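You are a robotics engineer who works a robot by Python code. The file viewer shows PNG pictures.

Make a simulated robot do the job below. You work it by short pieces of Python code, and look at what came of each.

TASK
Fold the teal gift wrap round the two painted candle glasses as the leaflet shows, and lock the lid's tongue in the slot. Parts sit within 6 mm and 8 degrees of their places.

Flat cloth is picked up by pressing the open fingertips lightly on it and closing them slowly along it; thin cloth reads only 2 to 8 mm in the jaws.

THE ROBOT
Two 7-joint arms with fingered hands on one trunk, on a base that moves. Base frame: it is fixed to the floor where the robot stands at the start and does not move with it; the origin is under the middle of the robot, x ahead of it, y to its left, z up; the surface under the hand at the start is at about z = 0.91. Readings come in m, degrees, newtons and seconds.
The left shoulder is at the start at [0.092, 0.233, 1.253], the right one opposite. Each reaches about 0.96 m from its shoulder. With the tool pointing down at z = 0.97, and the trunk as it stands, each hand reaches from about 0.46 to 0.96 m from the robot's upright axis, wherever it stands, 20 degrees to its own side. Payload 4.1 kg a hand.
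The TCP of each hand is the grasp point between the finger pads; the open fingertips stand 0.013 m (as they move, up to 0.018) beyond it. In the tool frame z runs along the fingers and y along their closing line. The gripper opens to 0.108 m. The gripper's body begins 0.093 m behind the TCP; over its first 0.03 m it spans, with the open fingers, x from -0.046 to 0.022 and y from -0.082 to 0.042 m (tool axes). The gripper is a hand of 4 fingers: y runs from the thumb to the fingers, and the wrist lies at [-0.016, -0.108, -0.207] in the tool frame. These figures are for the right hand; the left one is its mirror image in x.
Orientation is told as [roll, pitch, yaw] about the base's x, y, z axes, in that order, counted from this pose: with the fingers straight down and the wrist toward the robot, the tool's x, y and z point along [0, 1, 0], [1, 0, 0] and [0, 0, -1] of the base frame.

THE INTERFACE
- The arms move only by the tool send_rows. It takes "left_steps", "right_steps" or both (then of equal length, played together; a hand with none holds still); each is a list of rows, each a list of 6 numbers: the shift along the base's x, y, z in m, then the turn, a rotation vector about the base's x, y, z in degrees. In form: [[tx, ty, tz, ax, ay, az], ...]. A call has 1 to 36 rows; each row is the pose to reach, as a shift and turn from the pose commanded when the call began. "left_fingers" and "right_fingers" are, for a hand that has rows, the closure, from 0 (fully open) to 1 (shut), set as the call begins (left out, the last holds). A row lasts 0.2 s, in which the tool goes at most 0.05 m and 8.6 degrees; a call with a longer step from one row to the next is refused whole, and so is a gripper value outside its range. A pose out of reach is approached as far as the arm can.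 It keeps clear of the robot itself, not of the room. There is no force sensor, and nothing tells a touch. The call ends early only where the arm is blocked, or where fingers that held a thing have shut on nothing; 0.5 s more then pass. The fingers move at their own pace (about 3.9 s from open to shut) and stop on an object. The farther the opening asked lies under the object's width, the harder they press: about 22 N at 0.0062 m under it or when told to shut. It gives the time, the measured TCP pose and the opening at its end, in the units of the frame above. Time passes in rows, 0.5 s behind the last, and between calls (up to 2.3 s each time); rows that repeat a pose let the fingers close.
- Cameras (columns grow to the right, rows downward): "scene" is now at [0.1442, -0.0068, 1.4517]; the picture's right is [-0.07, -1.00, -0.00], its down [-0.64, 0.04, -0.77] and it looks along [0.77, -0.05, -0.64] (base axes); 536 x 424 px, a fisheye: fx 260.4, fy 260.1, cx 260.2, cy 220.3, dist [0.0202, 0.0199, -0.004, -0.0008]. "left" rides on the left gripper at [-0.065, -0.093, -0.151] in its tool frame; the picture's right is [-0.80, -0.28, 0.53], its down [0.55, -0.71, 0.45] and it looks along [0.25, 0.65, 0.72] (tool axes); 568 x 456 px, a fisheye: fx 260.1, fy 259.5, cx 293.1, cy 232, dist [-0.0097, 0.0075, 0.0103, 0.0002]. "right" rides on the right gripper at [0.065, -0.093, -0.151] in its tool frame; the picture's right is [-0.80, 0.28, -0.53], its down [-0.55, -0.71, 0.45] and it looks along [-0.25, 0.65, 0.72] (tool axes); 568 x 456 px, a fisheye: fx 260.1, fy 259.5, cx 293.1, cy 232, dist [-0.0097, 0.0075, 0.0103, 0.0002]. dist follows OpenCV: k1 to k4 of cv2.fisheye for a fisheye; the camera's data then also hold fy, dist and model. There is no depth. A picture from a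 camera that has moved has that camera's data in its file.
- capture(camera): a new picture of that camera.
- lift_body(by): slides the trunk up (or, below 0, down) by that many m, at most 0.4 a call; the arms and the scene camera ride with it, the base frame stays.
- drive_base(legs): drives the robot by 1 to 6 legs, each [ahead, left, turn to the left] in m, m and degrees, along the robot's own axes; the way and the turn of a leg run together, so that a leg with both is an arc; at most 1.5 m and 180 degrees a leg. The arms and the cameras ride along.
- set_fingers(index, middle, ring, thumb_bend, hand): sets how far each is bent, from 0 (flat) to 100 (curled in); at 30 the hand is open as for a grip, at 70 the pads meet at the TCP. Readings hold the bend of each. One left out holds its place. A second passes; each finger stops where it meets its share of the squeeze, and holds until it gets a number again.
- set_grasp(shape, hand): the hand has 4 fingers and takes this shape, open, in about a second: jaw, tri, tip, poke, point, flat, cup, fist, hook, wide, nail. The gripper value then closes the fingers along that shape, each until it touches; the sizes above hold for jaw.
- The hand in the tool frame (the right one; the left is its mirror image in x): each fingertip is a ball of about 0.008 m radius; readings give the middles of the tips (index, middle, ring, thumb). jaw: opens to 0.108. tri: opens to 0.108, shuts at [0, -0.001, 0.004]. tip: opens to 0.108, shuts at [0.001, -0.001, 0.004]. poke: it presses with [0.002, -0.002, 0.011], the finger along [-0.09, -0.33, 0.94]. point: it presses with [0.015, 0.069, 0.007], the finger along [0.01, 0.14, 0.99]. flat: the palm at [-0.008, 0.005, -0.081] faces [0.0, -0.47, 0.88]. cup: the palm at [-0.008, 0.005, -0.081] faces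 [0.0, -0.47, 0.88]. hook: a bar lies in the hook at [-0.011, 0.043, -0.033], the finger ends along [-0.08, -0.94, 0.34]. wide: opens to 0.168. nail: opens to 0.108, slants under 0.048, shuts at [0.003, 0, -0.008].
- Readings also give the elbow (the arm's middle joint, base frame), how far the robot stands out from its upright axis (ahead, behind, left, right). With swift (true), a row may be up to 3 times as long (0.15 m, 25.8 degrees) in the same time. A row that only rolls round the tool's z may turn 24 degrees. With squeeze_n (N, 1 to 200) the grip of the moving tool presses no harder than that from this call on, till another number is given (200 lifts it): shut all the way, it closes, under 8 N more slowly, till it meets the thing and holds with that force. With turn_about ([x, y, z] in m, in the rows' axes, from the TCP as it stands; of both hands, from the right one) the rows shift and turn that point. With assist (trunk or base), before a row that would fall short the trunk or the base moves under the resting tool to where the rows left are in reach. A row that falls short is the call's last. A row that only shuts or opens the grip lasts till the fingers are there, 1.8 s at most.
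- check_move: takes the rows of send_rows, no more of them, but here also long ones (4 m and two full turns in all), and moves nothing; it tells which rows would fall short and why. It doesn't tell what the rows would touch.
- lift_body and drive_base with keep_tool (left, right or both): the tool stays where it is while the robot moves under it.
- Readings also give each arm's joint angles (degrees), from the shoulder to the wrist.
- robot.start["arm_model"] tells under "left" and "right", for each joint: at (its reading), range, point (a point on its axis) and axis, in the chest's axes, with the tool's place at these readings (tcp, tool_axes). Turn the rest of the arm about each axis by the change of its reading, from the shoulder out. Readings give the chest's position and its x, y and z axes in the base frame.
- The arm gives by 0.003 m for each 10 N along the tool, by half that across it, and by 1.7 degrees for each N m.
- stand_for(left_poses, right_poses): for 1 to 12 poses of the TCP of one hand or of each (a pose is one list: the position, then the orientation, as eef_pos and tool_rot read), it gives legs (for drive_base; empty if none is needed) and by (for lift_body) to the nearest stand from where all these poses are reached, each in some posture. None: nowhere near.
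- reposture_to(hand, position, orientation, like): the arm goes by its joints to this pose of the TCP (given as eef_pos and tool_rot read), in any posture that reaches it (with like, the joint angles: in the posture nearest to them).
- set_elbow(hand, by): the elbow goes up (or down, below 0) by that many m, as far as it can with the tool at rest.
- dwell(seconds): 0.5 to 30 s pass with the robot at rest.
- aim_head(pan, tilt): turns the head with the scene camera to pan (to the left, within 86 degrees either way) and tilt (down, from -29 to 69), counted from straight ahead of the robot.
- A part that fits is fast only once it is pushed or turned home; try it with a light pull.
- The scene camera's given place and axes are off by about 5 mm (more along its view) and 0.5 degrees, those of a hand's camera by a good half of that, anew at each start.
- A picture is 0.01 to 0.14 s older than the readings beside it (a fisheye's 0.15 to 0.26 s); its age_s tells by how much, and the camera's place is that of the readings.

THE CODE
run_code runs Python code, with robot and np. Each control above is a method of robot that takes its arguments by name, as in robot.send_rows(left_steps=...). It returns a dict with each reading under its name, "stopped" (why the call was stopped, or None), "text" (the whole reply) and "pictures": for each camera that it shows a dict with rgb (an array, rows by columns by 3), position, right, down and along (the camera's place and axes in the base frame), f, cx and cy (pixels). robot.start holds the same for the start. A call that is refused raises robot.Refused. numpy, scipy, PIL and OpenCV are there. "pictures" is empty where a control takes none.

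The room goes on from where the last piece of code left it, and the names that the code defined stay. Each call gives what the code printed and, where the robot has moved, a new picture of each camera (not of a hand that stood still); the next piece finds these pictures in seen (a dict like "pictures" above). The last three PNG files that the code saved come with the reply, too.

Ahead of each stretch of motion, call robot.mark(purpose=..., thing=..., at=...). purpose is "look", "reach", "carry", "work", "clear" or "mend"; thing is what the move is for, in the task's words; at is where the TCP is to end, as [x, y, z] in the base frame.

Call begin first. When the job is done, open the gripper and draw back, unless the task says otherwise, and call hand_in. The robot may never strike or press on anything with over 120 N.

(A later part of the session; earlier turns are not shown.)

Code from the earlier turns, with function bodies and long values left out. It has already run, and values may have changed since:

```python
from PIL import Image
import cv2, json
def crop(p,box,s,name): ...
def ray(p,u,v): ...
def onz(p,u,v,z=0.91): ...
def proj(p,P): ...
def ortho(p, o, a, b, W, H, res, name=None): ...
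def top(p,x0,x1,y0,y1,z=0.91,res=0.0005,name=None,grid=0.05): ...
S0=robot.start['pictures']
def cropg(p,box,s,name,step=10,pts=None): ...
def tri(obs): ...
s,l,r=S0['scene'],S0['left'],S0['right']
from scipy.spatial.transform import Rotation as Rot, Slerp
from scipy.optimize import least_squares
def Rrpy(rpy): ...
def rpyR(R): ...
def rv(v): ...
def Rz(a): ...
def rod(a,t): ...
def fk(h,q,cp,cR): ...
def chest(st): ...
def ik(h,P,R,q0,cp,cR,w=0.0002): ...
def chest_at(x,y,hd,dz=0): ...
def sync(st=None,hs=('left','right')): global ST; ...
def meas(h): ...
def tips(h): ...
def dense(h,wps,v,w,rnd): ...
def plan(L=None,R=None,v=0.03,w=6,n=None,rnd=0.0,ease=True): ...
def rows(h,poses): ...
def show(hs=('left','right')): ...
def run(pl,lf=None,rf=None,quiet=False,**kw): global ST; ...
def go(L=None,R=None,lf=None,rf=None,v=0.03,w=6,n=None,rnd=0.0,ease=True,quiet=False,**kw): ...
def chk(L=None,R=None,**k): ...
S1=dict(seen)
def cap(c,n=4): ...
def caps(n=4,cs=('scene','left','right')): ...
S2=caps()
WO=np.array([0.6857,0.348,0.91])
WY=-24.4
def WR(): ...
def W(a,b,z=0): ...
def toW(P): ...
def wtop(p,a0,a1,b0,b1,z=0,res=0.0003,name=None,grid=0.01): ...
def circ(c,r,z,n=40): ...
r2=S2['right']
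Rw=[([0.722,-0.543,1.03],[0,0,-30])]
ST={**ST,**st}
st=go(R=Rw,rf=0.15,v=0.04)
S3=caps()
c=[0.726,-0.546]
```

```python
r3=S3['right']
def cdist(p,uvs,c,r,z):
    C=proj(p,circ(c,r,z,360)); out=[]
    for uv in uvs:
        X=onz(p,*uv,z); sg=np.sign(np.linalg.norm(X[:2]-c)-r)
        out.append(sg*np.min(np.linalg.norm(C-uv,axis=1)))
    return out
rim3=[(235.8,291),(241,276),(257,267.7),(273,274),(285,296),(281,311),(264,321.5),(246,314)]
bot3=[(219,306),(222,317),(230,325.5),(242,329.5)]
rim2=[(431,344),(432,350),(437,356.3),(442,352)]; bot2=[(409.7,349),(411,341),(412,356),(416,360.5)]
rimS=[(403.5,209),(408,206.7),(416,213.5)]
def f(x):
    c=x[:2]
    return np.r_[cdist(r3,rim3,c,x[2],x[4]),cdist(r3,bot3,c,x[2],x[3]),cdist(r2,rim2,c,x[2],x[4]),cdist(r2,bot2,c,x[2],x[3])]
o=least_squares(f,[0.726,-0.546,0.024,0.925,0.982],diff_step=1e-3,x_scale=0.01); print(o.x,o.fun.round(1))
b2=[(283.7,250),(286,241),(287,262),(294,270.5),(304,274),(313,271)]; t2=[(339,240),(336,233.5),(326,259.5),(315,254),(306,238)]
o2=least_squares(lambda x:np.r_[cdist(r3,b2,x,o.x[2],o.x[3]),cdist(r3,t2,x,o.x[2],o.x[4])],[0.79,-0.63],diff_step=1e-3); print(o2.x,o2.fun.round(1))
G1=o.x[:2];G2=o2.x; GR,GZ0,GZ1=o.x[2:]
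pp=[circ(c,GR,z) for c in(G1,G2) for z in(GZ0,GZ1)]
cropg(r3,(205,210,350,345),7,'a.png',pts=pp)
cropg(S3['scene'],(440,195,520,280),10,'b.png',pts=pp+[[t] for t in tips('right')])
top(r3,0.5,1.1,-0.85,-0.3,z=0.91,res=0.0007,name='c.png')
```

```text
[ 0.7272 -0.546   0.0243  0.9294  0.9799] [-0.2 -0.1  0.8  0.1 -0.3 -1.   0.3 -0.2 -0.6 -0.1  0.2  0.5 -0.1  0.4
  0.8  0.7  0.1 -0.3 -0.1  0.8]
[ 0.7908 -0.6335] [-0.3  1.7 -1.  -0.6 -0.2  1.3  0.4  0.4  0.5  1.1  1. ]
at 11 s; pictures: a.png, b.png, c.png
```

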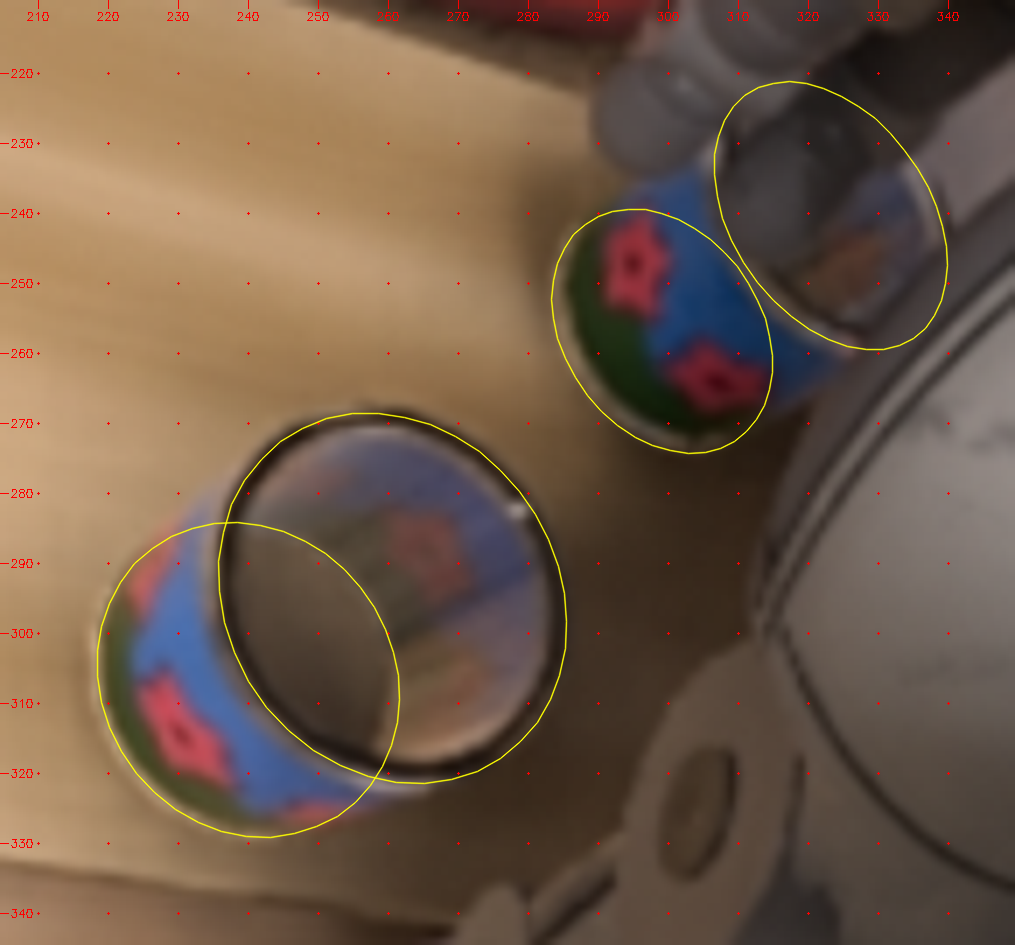

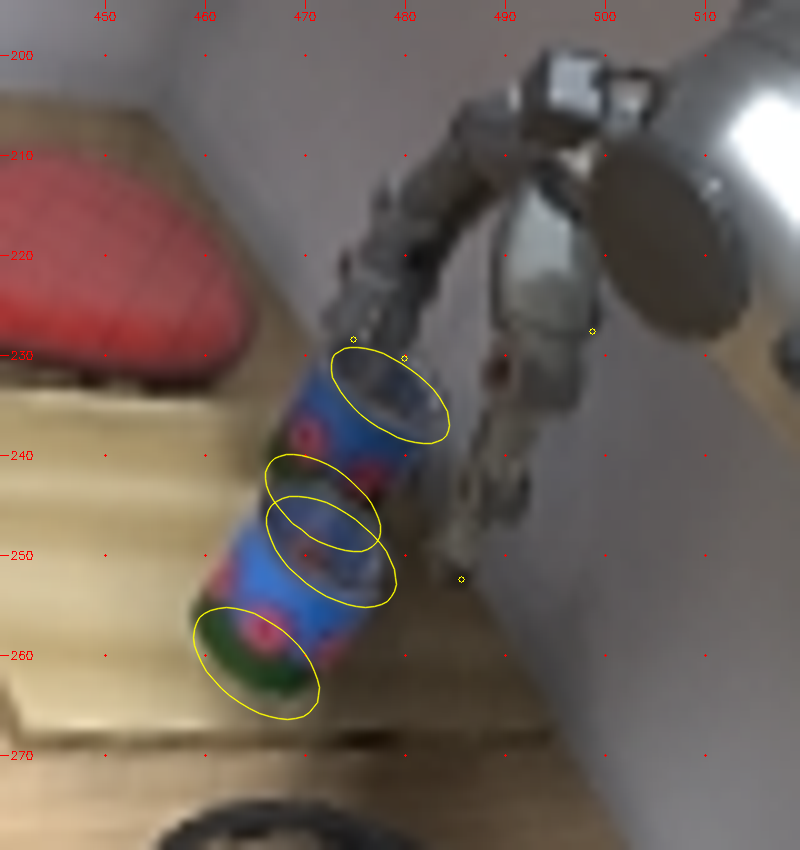

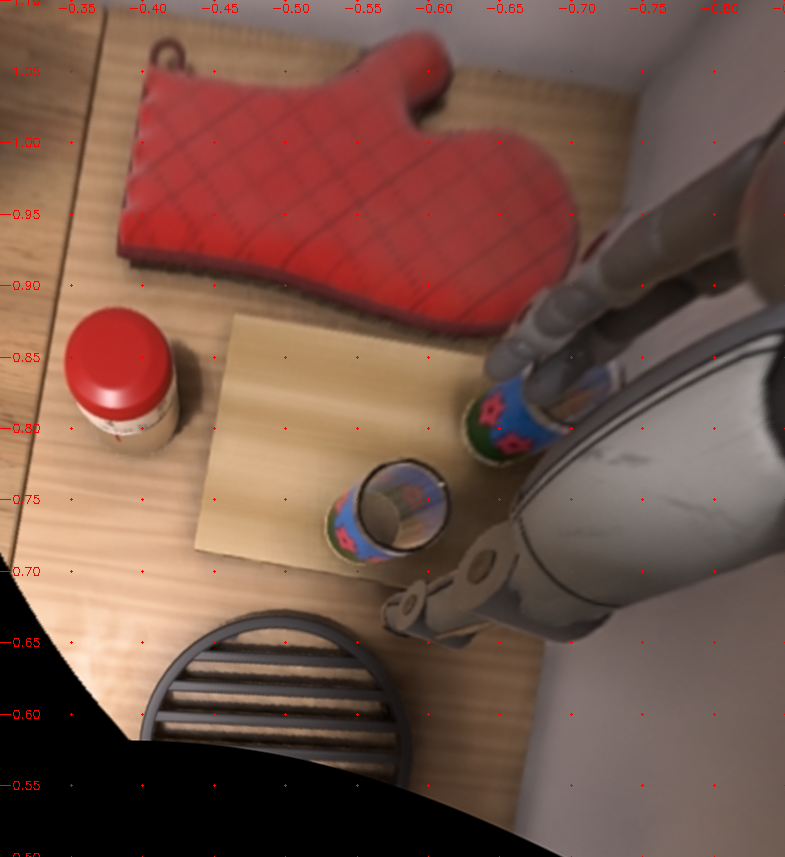

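```python
G1=np.array([0.7275,-0.546]); xo=Rz(-30)@np.array([0,0.0012,0])
P=np.r_[G1,0.964]+xo
robot.mark(purpose='reach',thing='first painted candle glass',at=list(map(float,P)))
go(R=[(P+[0,0,0.04],None),(P,None)],rf=0.26,v=0.015,rnd=1)
go(R=[(None,None)],rf=1,squeeze_n=10,ease=False,n=2)
print(ST['right_fingertips'])
S4=caps(2)
pp=[circ(G1,GR,z) for z in(GZ0,GZ1)]
cropg(S4['right'],(230,210,390,370),6,'a.png',pts=pp+[[t] for t in tips('right')])
```

```text
right [0.7293, -0.545, 0.9639] [-0.1, 0.3, -30.0] err [ 1.2 -0.  -0.1] w 0.0785 [41.0, 40.0, 95.0, 41.0] q [-2.6, 71.3, 6.9, 101.7, 48.9, -68.9, 41.1] elb [0.2937, -0.4627, 1.1093]
t 12.6 base [0.1978, 0.1416, -0.4] out [0.595, 0.289, 0.665, 0.747] chest [0.2037, 0.1409, 1.2317]
right [0.7294, -0.5449, 0.9643] [-0.1, 0.3, -30.0] err [1.3 0.1 0.3] w 0.0003 [70.0, 72.0, 97.0, 71.0] q [-2.6, 71.3, 6.9, 101.7, 48.9, -68.9, 41.1] elb [0.2937, -0.4627, 1.1093]
t 15.9 base [0.1978, 0.1416, -0.4] out [0.574, 0.289, 0.665, 0.747] chest [0.2037, 0.1409, 1.2317]
[[0.0082, 0.0038, 0.0032], [-0.0096, 0.0028, 0.0022], [-0.0268, -0.0079, -0.062], [0.0016, -0.0047, 0.0029]]
at 16 s; pictures: scene, right, a.png
```

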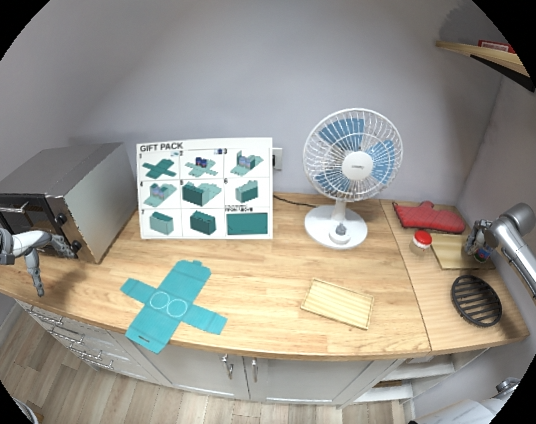

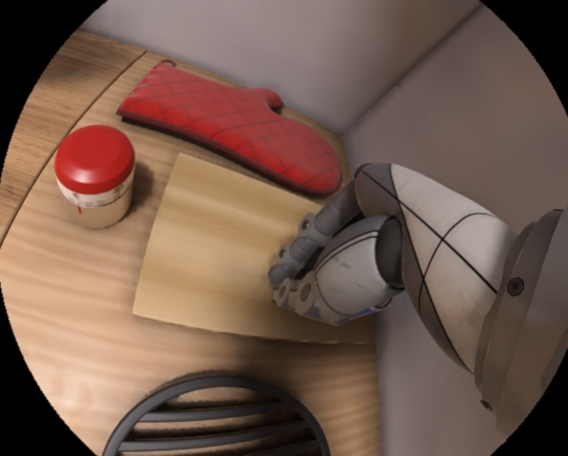

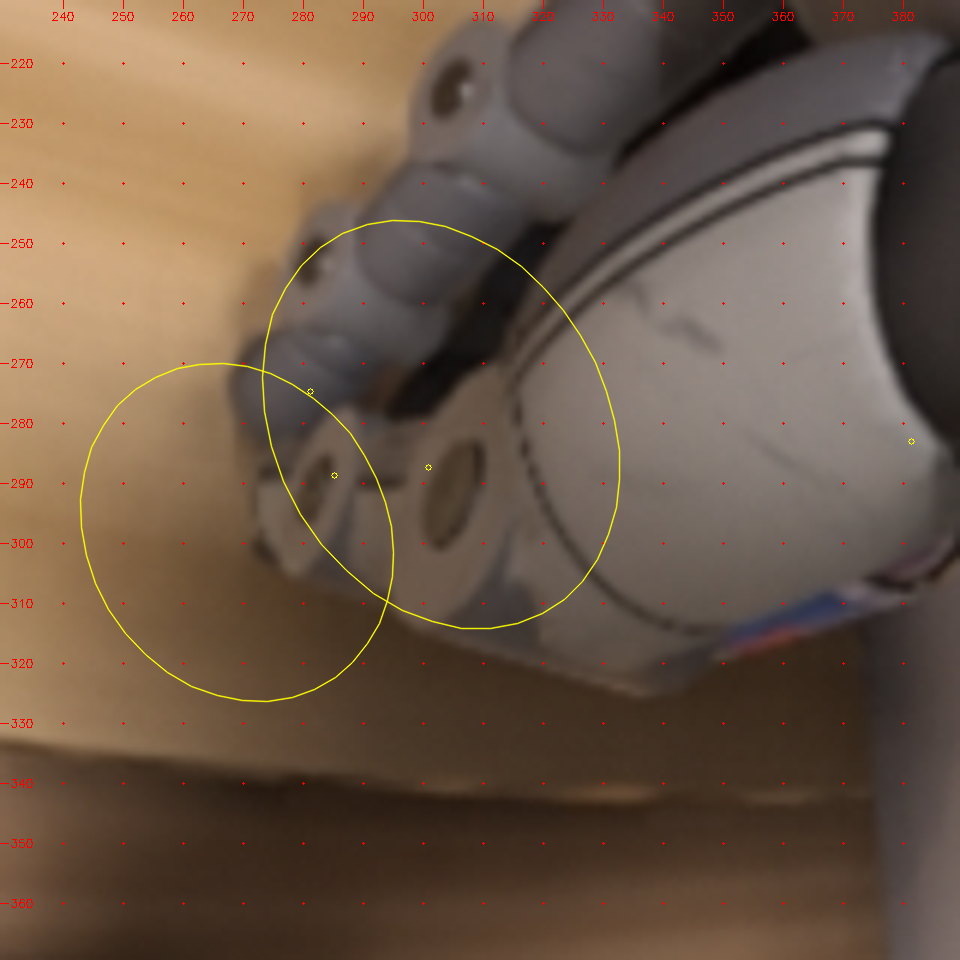

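```python
S4=caps(4)
cropg(S4['scene'],(450,205,520,280),12,'a.png',pts=pp+[[t] for t in tips('right')])
cropg(S4['right'],(320,270,420,350),9,'b.png')
print(onz(S4['right'],380,308,0.98),onz(S4['scene'],482,260,0.93))
```

```text
[ 0.7022 -0.6183  0.98  ] [ 0.7173 -0.6254  0.93  ]
at 16 s; pictures: a.png, b.png
```

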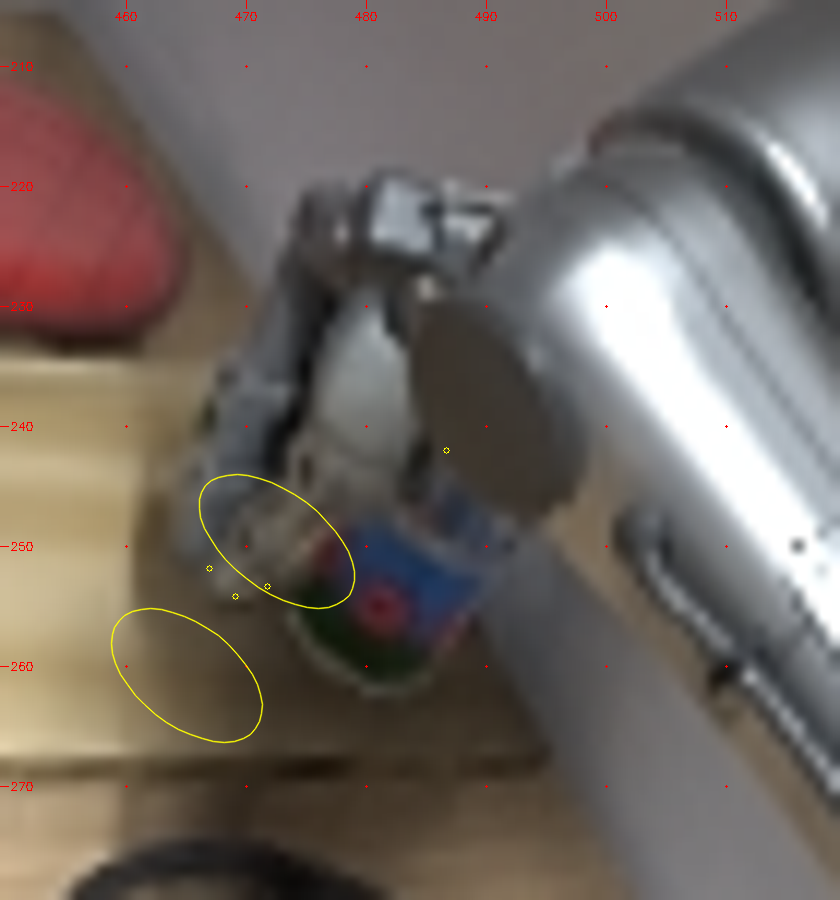

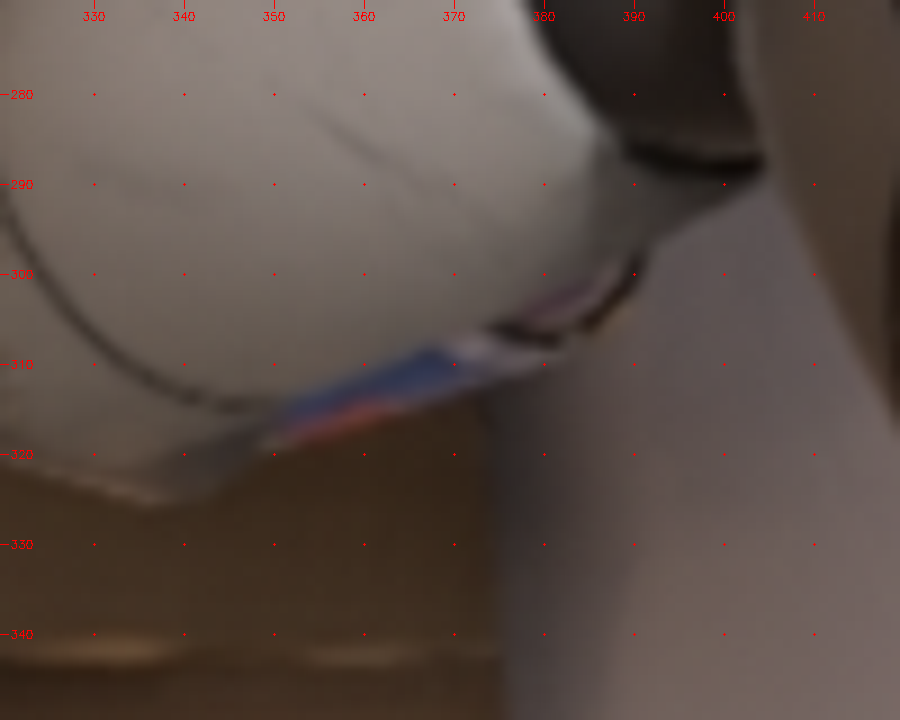

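```python
Rw=[([0.729,-0.548,1.01],[0,0,-35]),([0.725,-0.605,1.02],[0,0,-66])]
chk(R=Rw)
robot.mark(purpose='mend',thing='first painted candle glass',at=[0.73,-0.62,0.964])
go(R=Rw,rf=0.3,v=0.02,rnd=1,squeeze_n=200)
print(ST['right_fingertips'])
S5=caps()
pp=[circ(c,GR,z) for c in([0.73,-0.622],G2) for z in(GZ0,GZ1)]
cropg(S5['right'],(190,190,350,370),6,'a.png',pts=pp+[[t] for t in tips('right')])
cropg(S5['scene'],(450,205,520,280),12,'b.png',pts=pp+[[t] for t in tips('right')])
```

```text
every row is in reach
right fingertips at the last pose, as now bent (base frame): [[0.736, -0.606, 1.017], [0.718, -0.613, 1.019], [0.698, -0.609, 1.083], [0.726, -0.6, 1.018]]
right [0.7269, -0.6054, 1.021] [0.0, -0.1, -65.9] err [ 1.9 -0.4  1. ] w 0.0787 [42.0, 42.0, 95.0, 40.0] q [9.3, 74.3, 1.4, 94.0, 40.1, -88.4, 69.2] elb [0.3366, -0.4649, 1.136]
t 18.4 base [0.1978, 0.1416, -0.4] out [0.57, 0.289, 0.665, 0.824] chest [0.204, 0.1405, 1.2327]
[[0.0092, 0.046, 0.0041], [-0.009, 0.0449, 0.0041], [-0.0268, -0.0076, -0.0607], [-0.0057, -0.0458, 0.0035]]
at 18 s; pictures: scene, right, a.png, b.png
```

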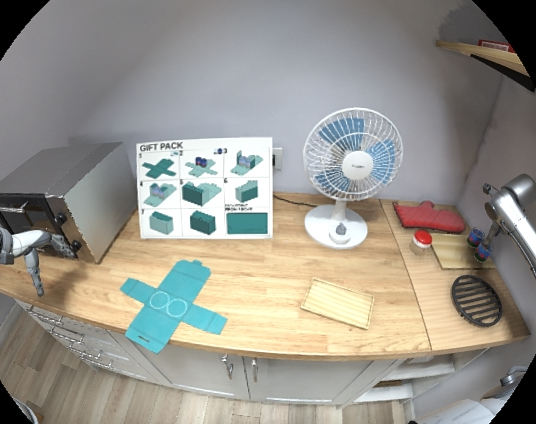

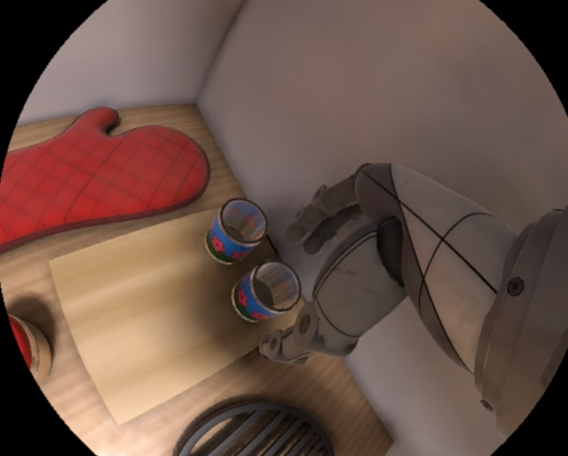

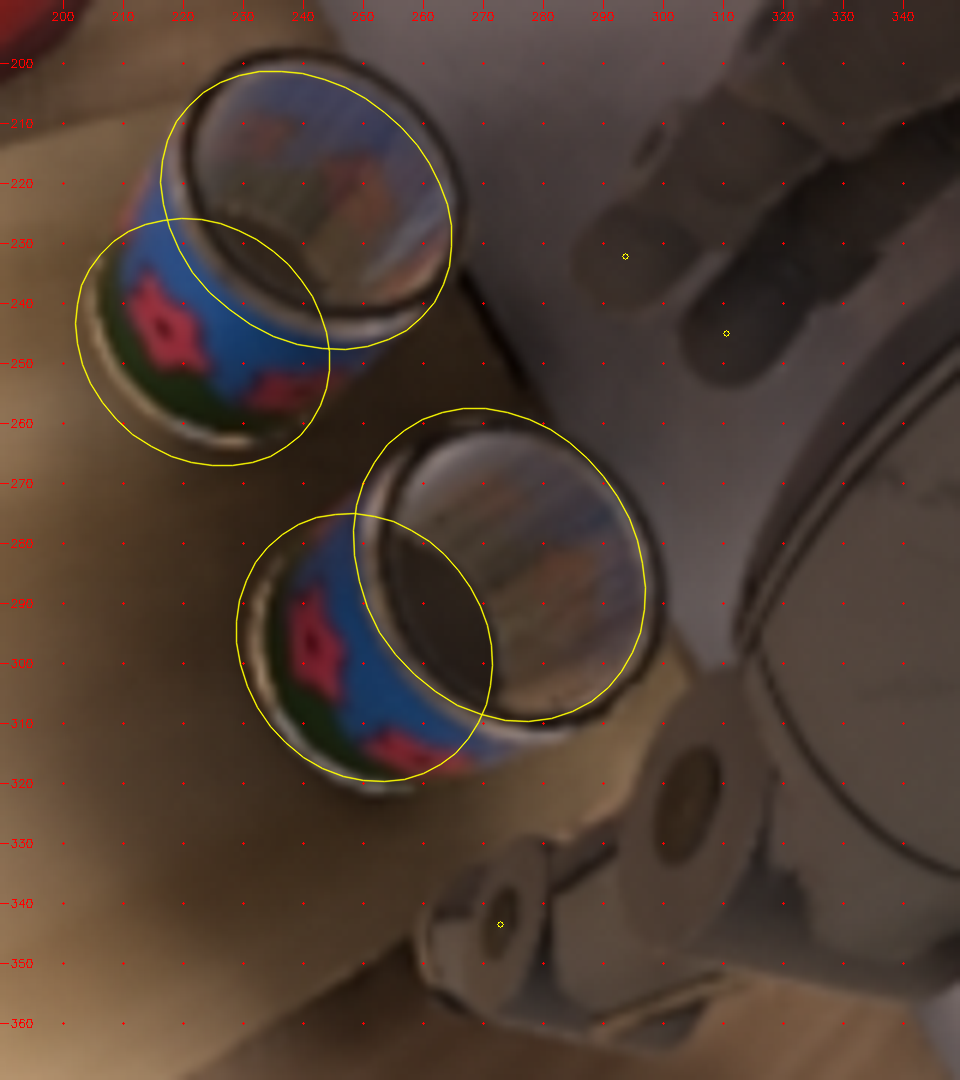

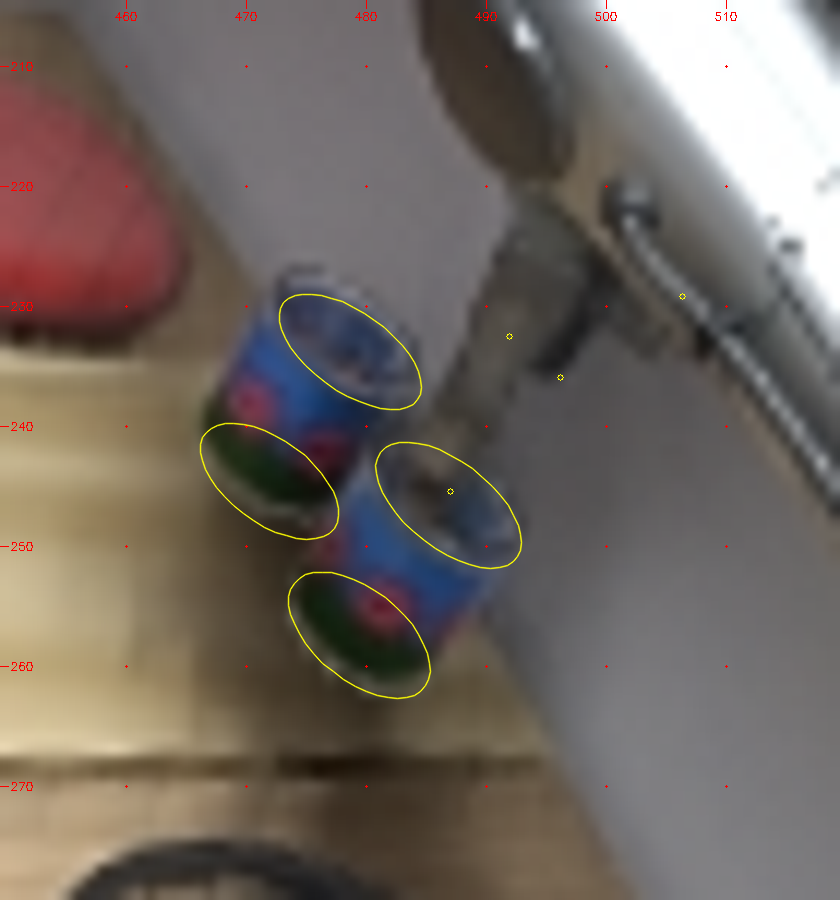

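```python
VIEWS=[('scene',S0['scene']),('scene',S2['scene']),('scene',S3['scene']),('left',S0['left']),('left',S1['left']),('left',S2['left'])]+[('right',S[ 'right']) for S in(S0,S1,S2,S3,S4,S5)]
X0,X1,Y0,Y1,RES=0.42,1.15,-0.75,0.8,0.001
def hp(p):
    im=top(p,X0,X1,Y0,Y1,z=0.908,res=RES,grid=0).astype(np.float32)
    g=np.log(im[...,1]+im[...,2]+10); h=cv2.GaussianBlur(g,(0,0),1.3)-cv2.GaussianBlur(g,(0,0),5)
    return h,im
HP=[hp(p) for _,p in VIEWS]
def free(x,y):
    if x*0.986-y*0.165<0.54 or x*0.986-y*0.165>1.1: return False
    if np.hypot(x-0.96,y+0.15)<0.15 or np.hypot(x-0.665,y+0.075)<0.115 or np.hypot(x-0.58,y+0.49)<0.12 or np.hypot(x-0.82,y+0.39)<0.07: return False
    if y<-0.41 and x>0.66: return False
    if y<-0.36 and x>0.88: return False
    if y>0.03 and x>0.88: return False
    if y>0.56 and x>0.77: return False
    return y>-0.64
def matches(i,j,hw=18,sr=14):
    out=[]; A,B=HP[i][0],HP[j][0]
    for r_ in range(40,A.shape[0]-40,16):
        for c_ in range(40,A.shape[1]-40,16):
            x,y=X1-r_*RES,Y1-c_*RES
            if not free(x,y): continue
            if HP[i][1][r_-hw:r_+hw,c_-hw:c_+hw].max(2).min()<70 or HP[j][1][r_-hw:r_+hw,c_-hw:c_+hw].max(2).min()<70: continue
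            t=A[r_-hw:r_+hw+1,c_-hw:c_+hw+1]; m=cv2.matchTemplate(B[r_-hw-sr:r_+hw+sr+1,c_-hw-sr:c_+hw+sr+1],t,cv2.TM_CCOEFF_NORMED)
            a,b=np.unravel_index(m.argmax(),m.shape)
            if m[a,b]<0.75 or min(a,b)<1 or max(a,b)>=2*sr: continue
            H=-np.array([[m[a+1,b]+m[a-1,b]-2*m[a,b],(m[a+1,b+1]+m[a-1,b-1]-m[a+1,b-1]-m[a-1,b+1])/4],[0,m[a,b+1]+m[a,b-1]-2*m[a,b]]]); H[1,0]=H[0,1]
            if np.linalg.eigvalsh(H)[0]<0.02: continue
            d=np.linalg.solve(H,[(m[a+1,b]-m[a-1,b])/2,(m[a,b+1]-m[a,b-1])/2])
            out.append((i,j,proj(VIEWS[i][1],[x,y,0.908]),proj(VIEWS[j][1],[x-(a-sr+d[0])*RES,y-(b-sr+d[1])*RES,0.908])))
    return out
M=[]
for i in range(len(VIEWS)):
    row=[]
    for j in range(i+1,len(VIEWS)):
        m=matches(i,j) if (i,j)!=(1,2) else []; M+=m; row.append(len(m))
    print(i,row)
```

```text
0 [228, 238, 108, 118, 60, 91, 63, 11, 2, 0, 0]
1 [0, 218, 245, 193, 138, 117, 45, 3, 0, 0]
2 [243, 256, 189, 173, 151, 50, 7, 2, 0]
3 [117, 116, 170, 166, 102, 13, 7, 0]
4 [199, 78, 47, 32, 0, 0, 0]
5 [30, 18, 21, 0, 0, 0]
6 [229, 87, 16, 9, 0]
7 [97, 14, 7, 0]
8 [0, 0, 0]
9 [21, 0]
10 [0]
11 []
at 18 s; pictures: none, as the robot has not moved
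```

```python
def sph(p,c,r=0.008):
    d=c-np.array(p['position']); d/=np.linalg.norm(d); u=np.cross(d,[0.3,0.2,1]); u/=np.linalg.norm(u); v=np.cross(d,u); t=np.linspace(0,2*np.pi,24,endpoint=False)
    return c+r*(np.cos(t)[:,None]*u+np.sin(t)[:,None]*v)
def stips(st,h): return np.array(st[h+'_eef_pos'])+np.array(st[h+'_fingertips'])@Rrpy(st[h+'_tool_rot']).T
def gam(p,g=0.6): q=dict(p); q['rgb']=(255*(p['rgb']/255.)**g).astype(np.uint8); return q
def multi(items,name,cols=2):
    ims=[]
    for it in items:
        cropg(it[0],it[1],it[2],'/tmp/_t.png',pts=it[3] if len(it)>3 else None); ims.append(Image.open('/tmp/_t.png').copy())
    w=max(i.width for i in ims); h=max(i.height for i in ims); o=Image.new('RGB',(w*cols,h*((len(ims)+cols-1)//cols)))
    for k,i in enumerate(ims): o.paste(i,(k%cols*w,k//cols*h))
    o.save(name)
tr=stips(robot.start,'right'); tl=stips(robot.start,'left')
multi([(gam(r),(283,200,343,255),10,[sph(r,t) for t in tr]),(gam(r),(245,335,305,390),10,[sph(r,t) for t in tr]),(gam(l),(240,200,300,255),10,[sph(l,t) for t in tl]),(gam(l),(280,335,340,390),10,[sph(l,t) for t in tl])],'a.png')
r4,r5=S4['right'],S5['right']
multi([(r3,(120,305,150,330),11),(r3,(153,172,183,197),11),(r4,(120,300,150,325),11),(r4,(165,140,195,165),11),(r5,(105,410,135,435),11),(r5,(35,250,65,275),11)],'b.png',cols=3)
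```

```text
at 18 s; pictures: a.png, _t.png, b.png
```

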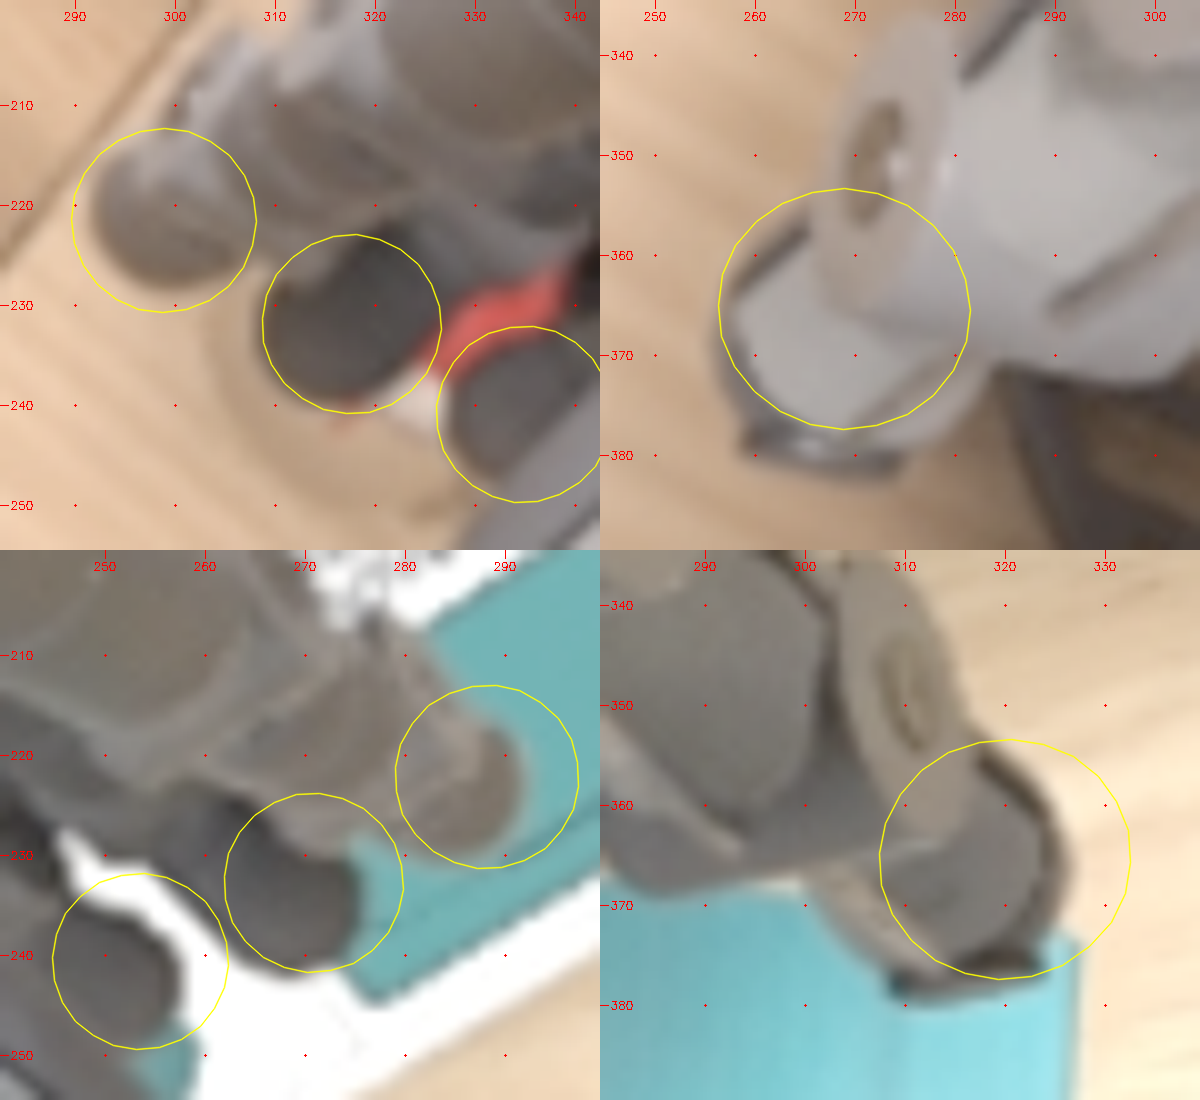

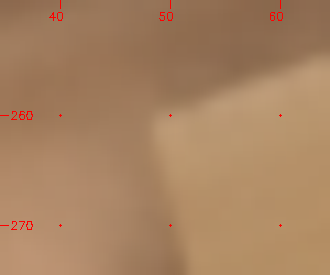

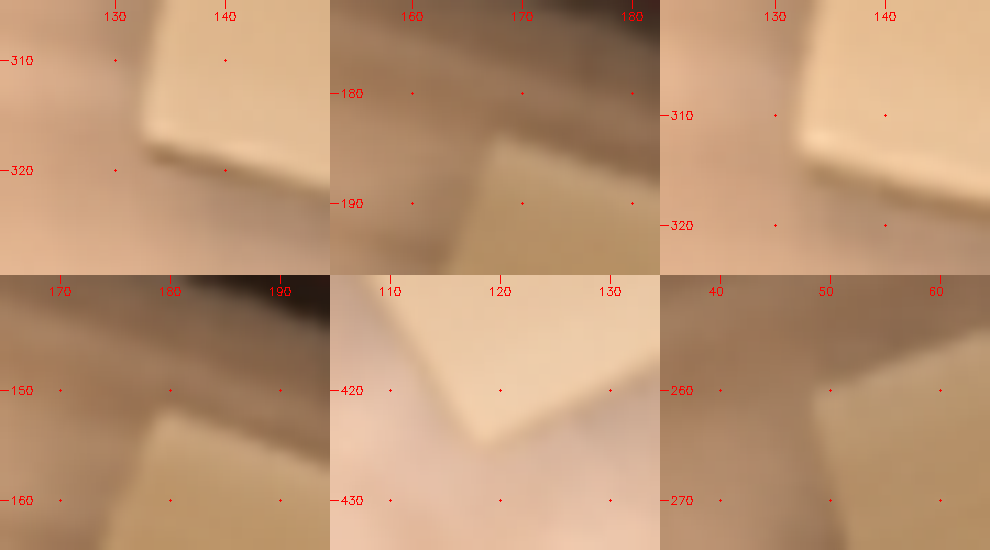

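```python
CAL={c:np.zeros(6) for c in('scene','left','right')}
def corr(p,x):
    Rc=np.array([p['right'],p['down'],p['along']]).T; q=dict(p)
    q['position']=np.array(p['position'])+Rc@x[:3]; R2=Rc@Rot.from_rotvec(x[3:6]).as_matrix()
    q['right'],q['down'],q['along']=R2.T; return q
def rays(p,uv):
    uv=np.asarray(uv,float); x=(uv[:,0]-p['cx'])/p['f']; y=(uv[:,1]-p['cy'])/p['fy']; td=np.hypot(x,y); k=p['dist']; t=td.copy()
    for _ in range(8): t=td/(1+k[0]*t**2+k[1]*t**4+k[2]*t**6+k[3]*t**8)
    s_=np.sin(t)/np.maximum(td,1e-9)
    return np.c_[x*s_,y*s_,np.cos(t)]@np.array([p['right'],p['down'],p['along']])
def onzs(p,uv,z):
    d=rays(p,uv); o=np.array(p['position']); return o+d*((z-o[2])/d[:,2])[:,None]
from collections import defaultdict
def group(M):
    G=defaultdict(list)
    for i,j,a,b in M: G[(i,j)].append(np.r_[a,b])
    return {k:np.array(v) for k,v in G.items()}
MG=group(M)
PTS=[[(9,132.5,317.5),(10,131.8,313.6),(11,118.2,425.2),(8,381.8,354.8),(0,380,228)],[(9,167.4,183.4),(10,178.6,151.4),(11,48.3,260.3)]]
def tp(st,h,x): return np.array(st[h+'_eef_pos'])+Rrpy(st[h+'_tool_rot'])@np.array(x)
KN=[(6,tp(robot.start,'right',x),uv) for x,uv in(([0.009,0.061,0.004],(299.2,220.8)),([-0.01,0.062,0.004],(316,232.2)),([-0.028,0.062,0],(335.2,240.3)))]+[(3,tp(robot.start,'left',x),uv) for x,uv in(([-0.009,0.061,0.004],(284.3,222.3)),([0.01,0.062,0.004],(268,234.3)),([0.028,0.062,0],(250,242)))]
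def resid(x,full=False):
    C={'scene':x[0:6],'left':x[6:12],'right':x[12:18]}; z=x[18]
    V=[corr(p,C[c]) for c,p in VIEWS]
    V=[corr(p,x[19+6*k:25+6*k]) for k,p in enumerate(V)]
    out=[]
    for (i,j),m in MG.items():
        Xa=onzs(V[i],m[:,:2],z); Xb=onzs(V[j],m[:,2:],z); e=(Xa-Xb)[:,:2].ravel()/0.001
        e=e/np.sqrt(1+(e/1.5)**2)
        out.append(e*min(1,np.sqrt(25/len(m))))
    for ob in PTS:
        X,_=tri([(V[i],u,v) for i,u,v in ob]); out+= [(proj(V[i],X)-[u,v])/0.4 for i,u,v in ob]
        if full: print(X,_)
    for i,X,uv in KN: out.append((proj(corr(VIEWS[i][1],C[VIEWS[i][0]]),X)-uv)/0.7)
    if full: print(np.round(np.concatenate(out[-6:])*0.7,1))
    out.append(x[:18]/np.r_[[0.005,0.005,0.008],[0.009]*3,([0.003]*3+[0.005]*3)*2])
    out.append(x[19:]/np.tile([0.0005]*3+[0.0012]*3,len(V)))
    return np.concatenate(out)
x0=np.zeros(19+6*len(VIEWS)); x0[18]=0.908
o=least_squares(resid,x0,x_scale=0.003,max_nfev=40); resid(o.x,True)
cov=np.linalg.inv(o.jac.T@o.jac)
print(o.x[:18].reshape(3,6),o.x[18]); print(np.sqrt(np.diag(cov))[:19]); print(np.sqrt(np.mean(o.fun**2)))
print(o.x[19:].reshape(-1,6)*1000)
```

```text
[ 0.7125 -0.4384  0.9211] [0.0007, 0.0005, 0.0004, 0.0002, 0.0017]
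[ 0.8687 -0.464   0.924 ] [0.0005, 0.0004, 0.0008]
[-0.2 -0.3  0.2 -0.5 -1.   0.4  0.2  0.1 -0.4 -1.   0.   0. ]
[[-0.0021  0.0039 -0.007   0.0017 -0.0006  0.0038]
 [ 0.0039 -0.0005 -0.0044  0.002   0.0006 -0.0007]
 [ 0.0007  0.0009  0.0003  0.001  -0.0008 -0.002 ]] 0.9120110703907406
[0.0008 0.0007 0.0008 0.001  0.0011 0.0009 0.0004 0.0004 0.0009 0.0009
 0.001  0.0009 0.0004 0.0004 0.0008 0.0009 0.0011 0.0009 0.0008]
0.24823693102317404
[[ 0.3086  0.212   0.102   0.4204  0.1121  0.2075]
 [-0.504  -0.1488  0.4887 -0.1387 -0.4506 -0.3925]
 [ 0.1745 -0.0242 -0.6181 -0.2523  0.329   0.2519]
 [ 0.0384  0.7481 -0.4904 -1.0533 -1.3592  0.3174]
 [ 0.2228 -0.2625 -0.8094  0.5509  1.2222 -0.98  ]
 [-0.0512  0.0168  1.19   -0.0809  0.3126  0.5448]
 [ 0.0986 -0.0235  0.3401  0.4893  1.9207 -0.7322]
 [ 0.8791  0.031  -0.3869  0.7073  0.4975  1.6433]
 [-1.1504 -0.1057  1.5933 -0.528  -0.1482 -1.1662]
 [ 0.6116  0.4944  0.1     0.1529  0.4121 -0.7627]
 [ 0.6423 -0.3383 -0.5082 -0.5354 -0.0272  1.0378]
 [-0.4457  0.1928 -1.2008 -0.5241 -1.8677 -0.1602]]
at 18 s; pictures: none, as the robot has not moved
```

```python
CAL={'scene':o.x[0:6].copy(),'left':o.x[6:12].copy(),'right':o.x[12:18].copy()}; ZT=0.912; XV=o.x[19:].reshape(-1,6).copy()
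def cap(c,n=4):
    ps=[robot.capture(camera=c)['pictures'][c] for _ in range(n)]
    p=dict(ps[-1]); p['rgb']=np.mean([q['rgb'] for q in ps],0).round().astype(np.uint8); q=corr(p,CAL[c]); q['raw']=p; return q
def multi(items,name,cols=2):
    import io
    ims=[]
    for it in items:
        cropg(it[0],it[1],it[2],'/tmp/_t.bmp',pts=it[3] if len(it)>3 else None); ims.append(Image.open('/tmp/_t.bmp').copy())
    w=max(i.width for i in ims); h=max(i.height for i in ims); o=Image.new('RGB',(w*cols,h*((len(ims)+cols-1)//cols)))
    for k,i in enumerate(ims): o.paste(i,(k%cols*w,k//cols*h))
    o.save(name)
VC=[corr(corr(p,CAL[c]),XV[k]) for k,(c,p) in enumerate(VIEWS)]
c2,c3,c5=VC[8],VC[9],VC[11]
def cd(p,uvs,c,r,z):
    X=onzs(p,uvs,z); return (np.linalg.norm(X[:,:2]-c,axis=1)-r)*1000
t25=[(238,197.3),(226,200.5),(218.7,215),(226,233),(247,244),(261,239),(267.5,224),(259,206)]; b25=[(204,240),(209,254),(217,261),(227,264.3)]
t15=[(273,259.7),(259,264),(250.7,281),(258,301),(279,312.3),(294,305),(300.7,288),(293,269)]; b15=[(231,294),(234,282),(235,309),(243,318),(253,322)]
def f(x):
    a,b,c=x[:2],x[2:4],x[4:6]; r_,z1,z0=x[6:9]; r0=x[9]
    return np.r_[cd(c3,rim3,a,r_,z1),cd(c3,bot3,a,r0,z0),.4*cd(c2,rim2,a,r_,z1),.4*cd(c2,bot2,a,r0,z0),cd(c3,b2,b,r0,z0),cd(c3,t2,b,r_,z1),cd(c5,t25,b,r_,z1),cd(c5,b25,b,r0,z0),cd(c5,t15,c,r_,z1),cd(c5,b15,c,r0,z0),(z0-0.9225)*1000]
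of=least_squares(f,[0.727,-0.546,0.791,-0.634,0.73,-0.622,0.0245,0.98,0.9225,0.0245],x_scale=0.01); print(of.x,of.fun.round(1))
G2=of.x[2:4]; G1=of.x[4:6]; GR,GZ1,GZ0=of.x[6:9]
pp=[circ(c,GR,z) for c in(G1,G2) for z in(GZ0,GZ1)]
cropg(gam(c5),(190,190,320,335),7,'a.png',pts=pp)
top(gam(c5),0.55,1.1,-0.85,-0.45,z=0.912,res=0.0006,name='b.png')
print('wall corner',tri([(c3,321,152),(c5,195.5,102),(VC[10],343,137)]))
```

```text
[ 0.7279 -0.5508  0.7932 -0.6403  0.7258 -0.6255  0.0254  0.9749  0.9248
  0.0261] [-0.  -0.4 -0.2 -1.2 -1.4 -1.6  0.1  0.2 -0.8  0.1  0.2  0.  -1.6 -1.1
 -0.4  1.3 -0.9 -0.8 -1.5 -0.6 -0.3  1.2 -0.8 -0.2 -0.4  0.2 -0.4 -0.4
  0.6  1.9  1.6  0.6  0.4 -0.4 -0.8 -0.2 -0.6  0.7  1.8 -0.4  0.1  0.3
  0.5 -0.8 -0.6  0.3  0.3  0.3 -0.7  0.8  1.   0.1  1.4 -0.3  0.2  0.3
  2.3]
wall corner (array([ 1.0381, -0.7547,  0.9077]), [0.0026, 0.0006, 0.0024])
at 18 s; pictures: a.png, b.png
```

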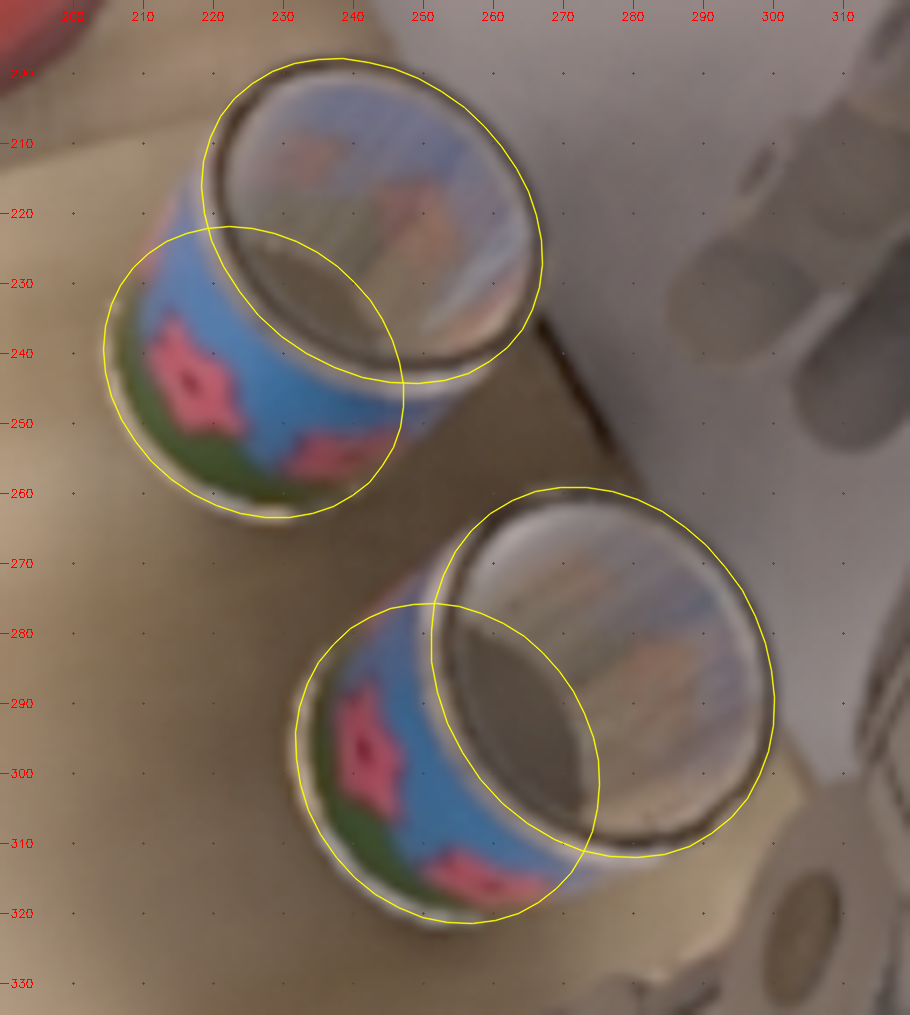

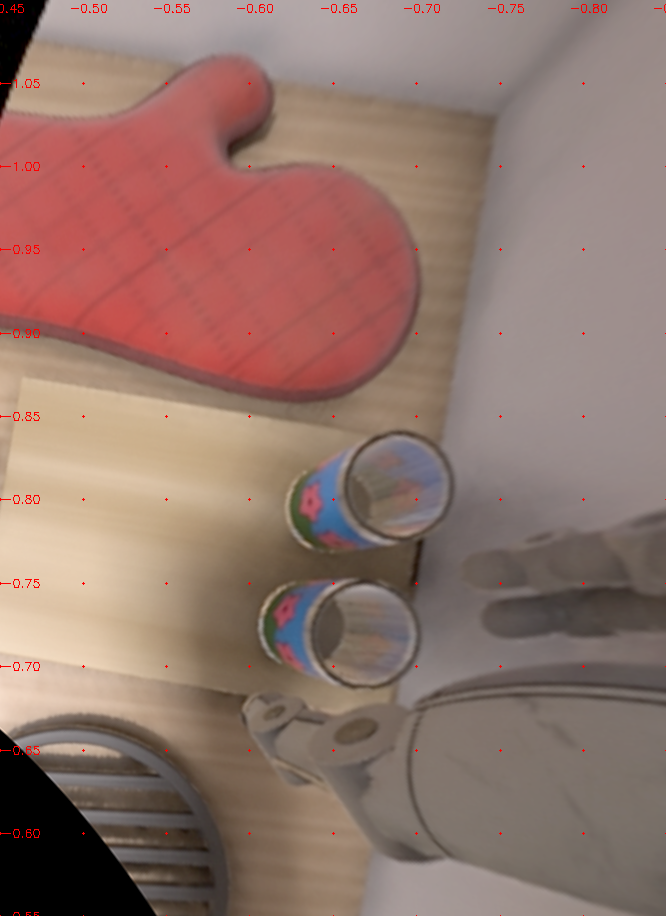

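```python
yaw=-60; P=np.r_[G1,0.957]+Rz(yaw)@np.array([-0.002,0.0008,0])-np.array([0.0008,0,0])
robot.mark(purpose='reach',thing='first painted candle glass',at=list(map(float,P)))
go(R=[(P+[0,0,0.042],[0,0,yaw]),(P,None)],rf=0.36,v=0.012,rnd=0.7)
print(ST['right_fingertips'])
S6=caps(3,('right','scene'))
cropg(gam(S6['right']),(210,200,370,360),6.5,'a.png',pts=pp+[sph(S6['right'],t) for t in tips('right')])
print((np.r_[G1,0.95]-meas('right')[0])@meas('right')[1])
```

```text
right [0.7259, -0.6242, 0.9587] [0.0, -0.1, -60.1] err [ 1.2 -0.8  1.7] w 0.0716 [45.0, 44.0, 95.0, 43.0] q [5.9, 70.7, 0.3, 89.0, 38.0, -77.4, 62.9] elb [0.3269, -0.4594, 1.1097]
t 20.3 base [0.1978, 0.1416, -0.4] out [0.574, 0.289, 0.665, 0.841] chest [0.204, 0.1404, 1.2327]
[[0.0089, 0.0424, 0.0035], [-0.0087, 0.0419, 0.0037], [-0.0264, -0.0081, -0.0579], [-0.0058, -0.0426, 0.003]]
[-0.0007  0.001   0.0087]
at 20 s; pictures: scene, right, a.png
```

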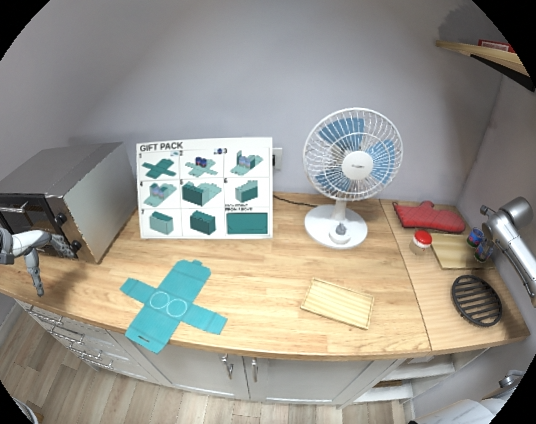

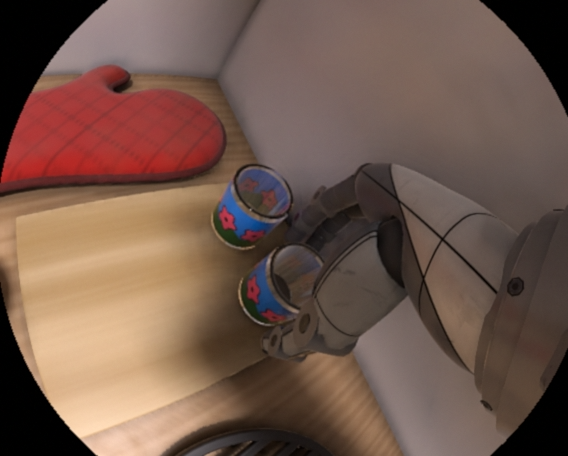

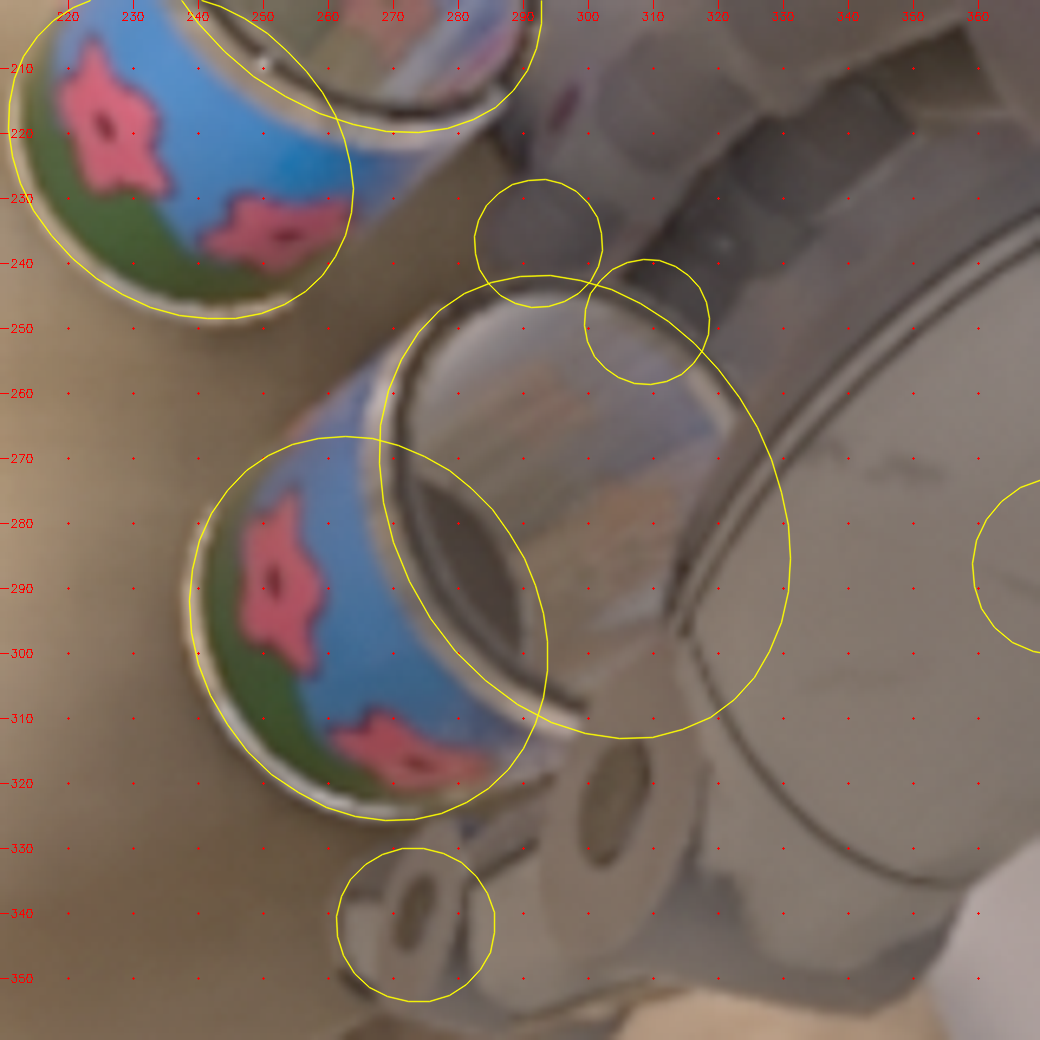

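```python
go(R=[(None,None)],rf=0.585,squeeze_n=10,ease=False,n=1)
print(ST['right_fingertips'])
S7=caps(3,('right',))
cropg(gam(S7['right']),(210,200,370,360),6.5,'a.png',pts=pp+[sph(S7['right'],t) for t in tips('right')])
```

```text
right [0.7259, -0.6242, 0.9589] [0.1, -0.1, -60.1] err [ 1.2 -0.8  1.9] w 0.0439 [54.0, 54.0, 98.0, 54.0] q [5.9, 70.7, 0.3, 89.0, 37.9, -77.4, 62.9] elb [0.3269, -0.4594, 1.1097]
t 21.8 base [0.1978, 0.1416, -0.4] out [0.572, 0.289, 0.665, 0.835] chest [0.204, 0.1404, 1.2327]
[[0.0103, 0.0292, 0.0036], [-0.0087, 0.0294, 0.004], [-0.0263, -0.008, -0.0645], [-0.0031, -0.0303, 0.0034]]
at 22 s; pictures: scene, right, a.png
```

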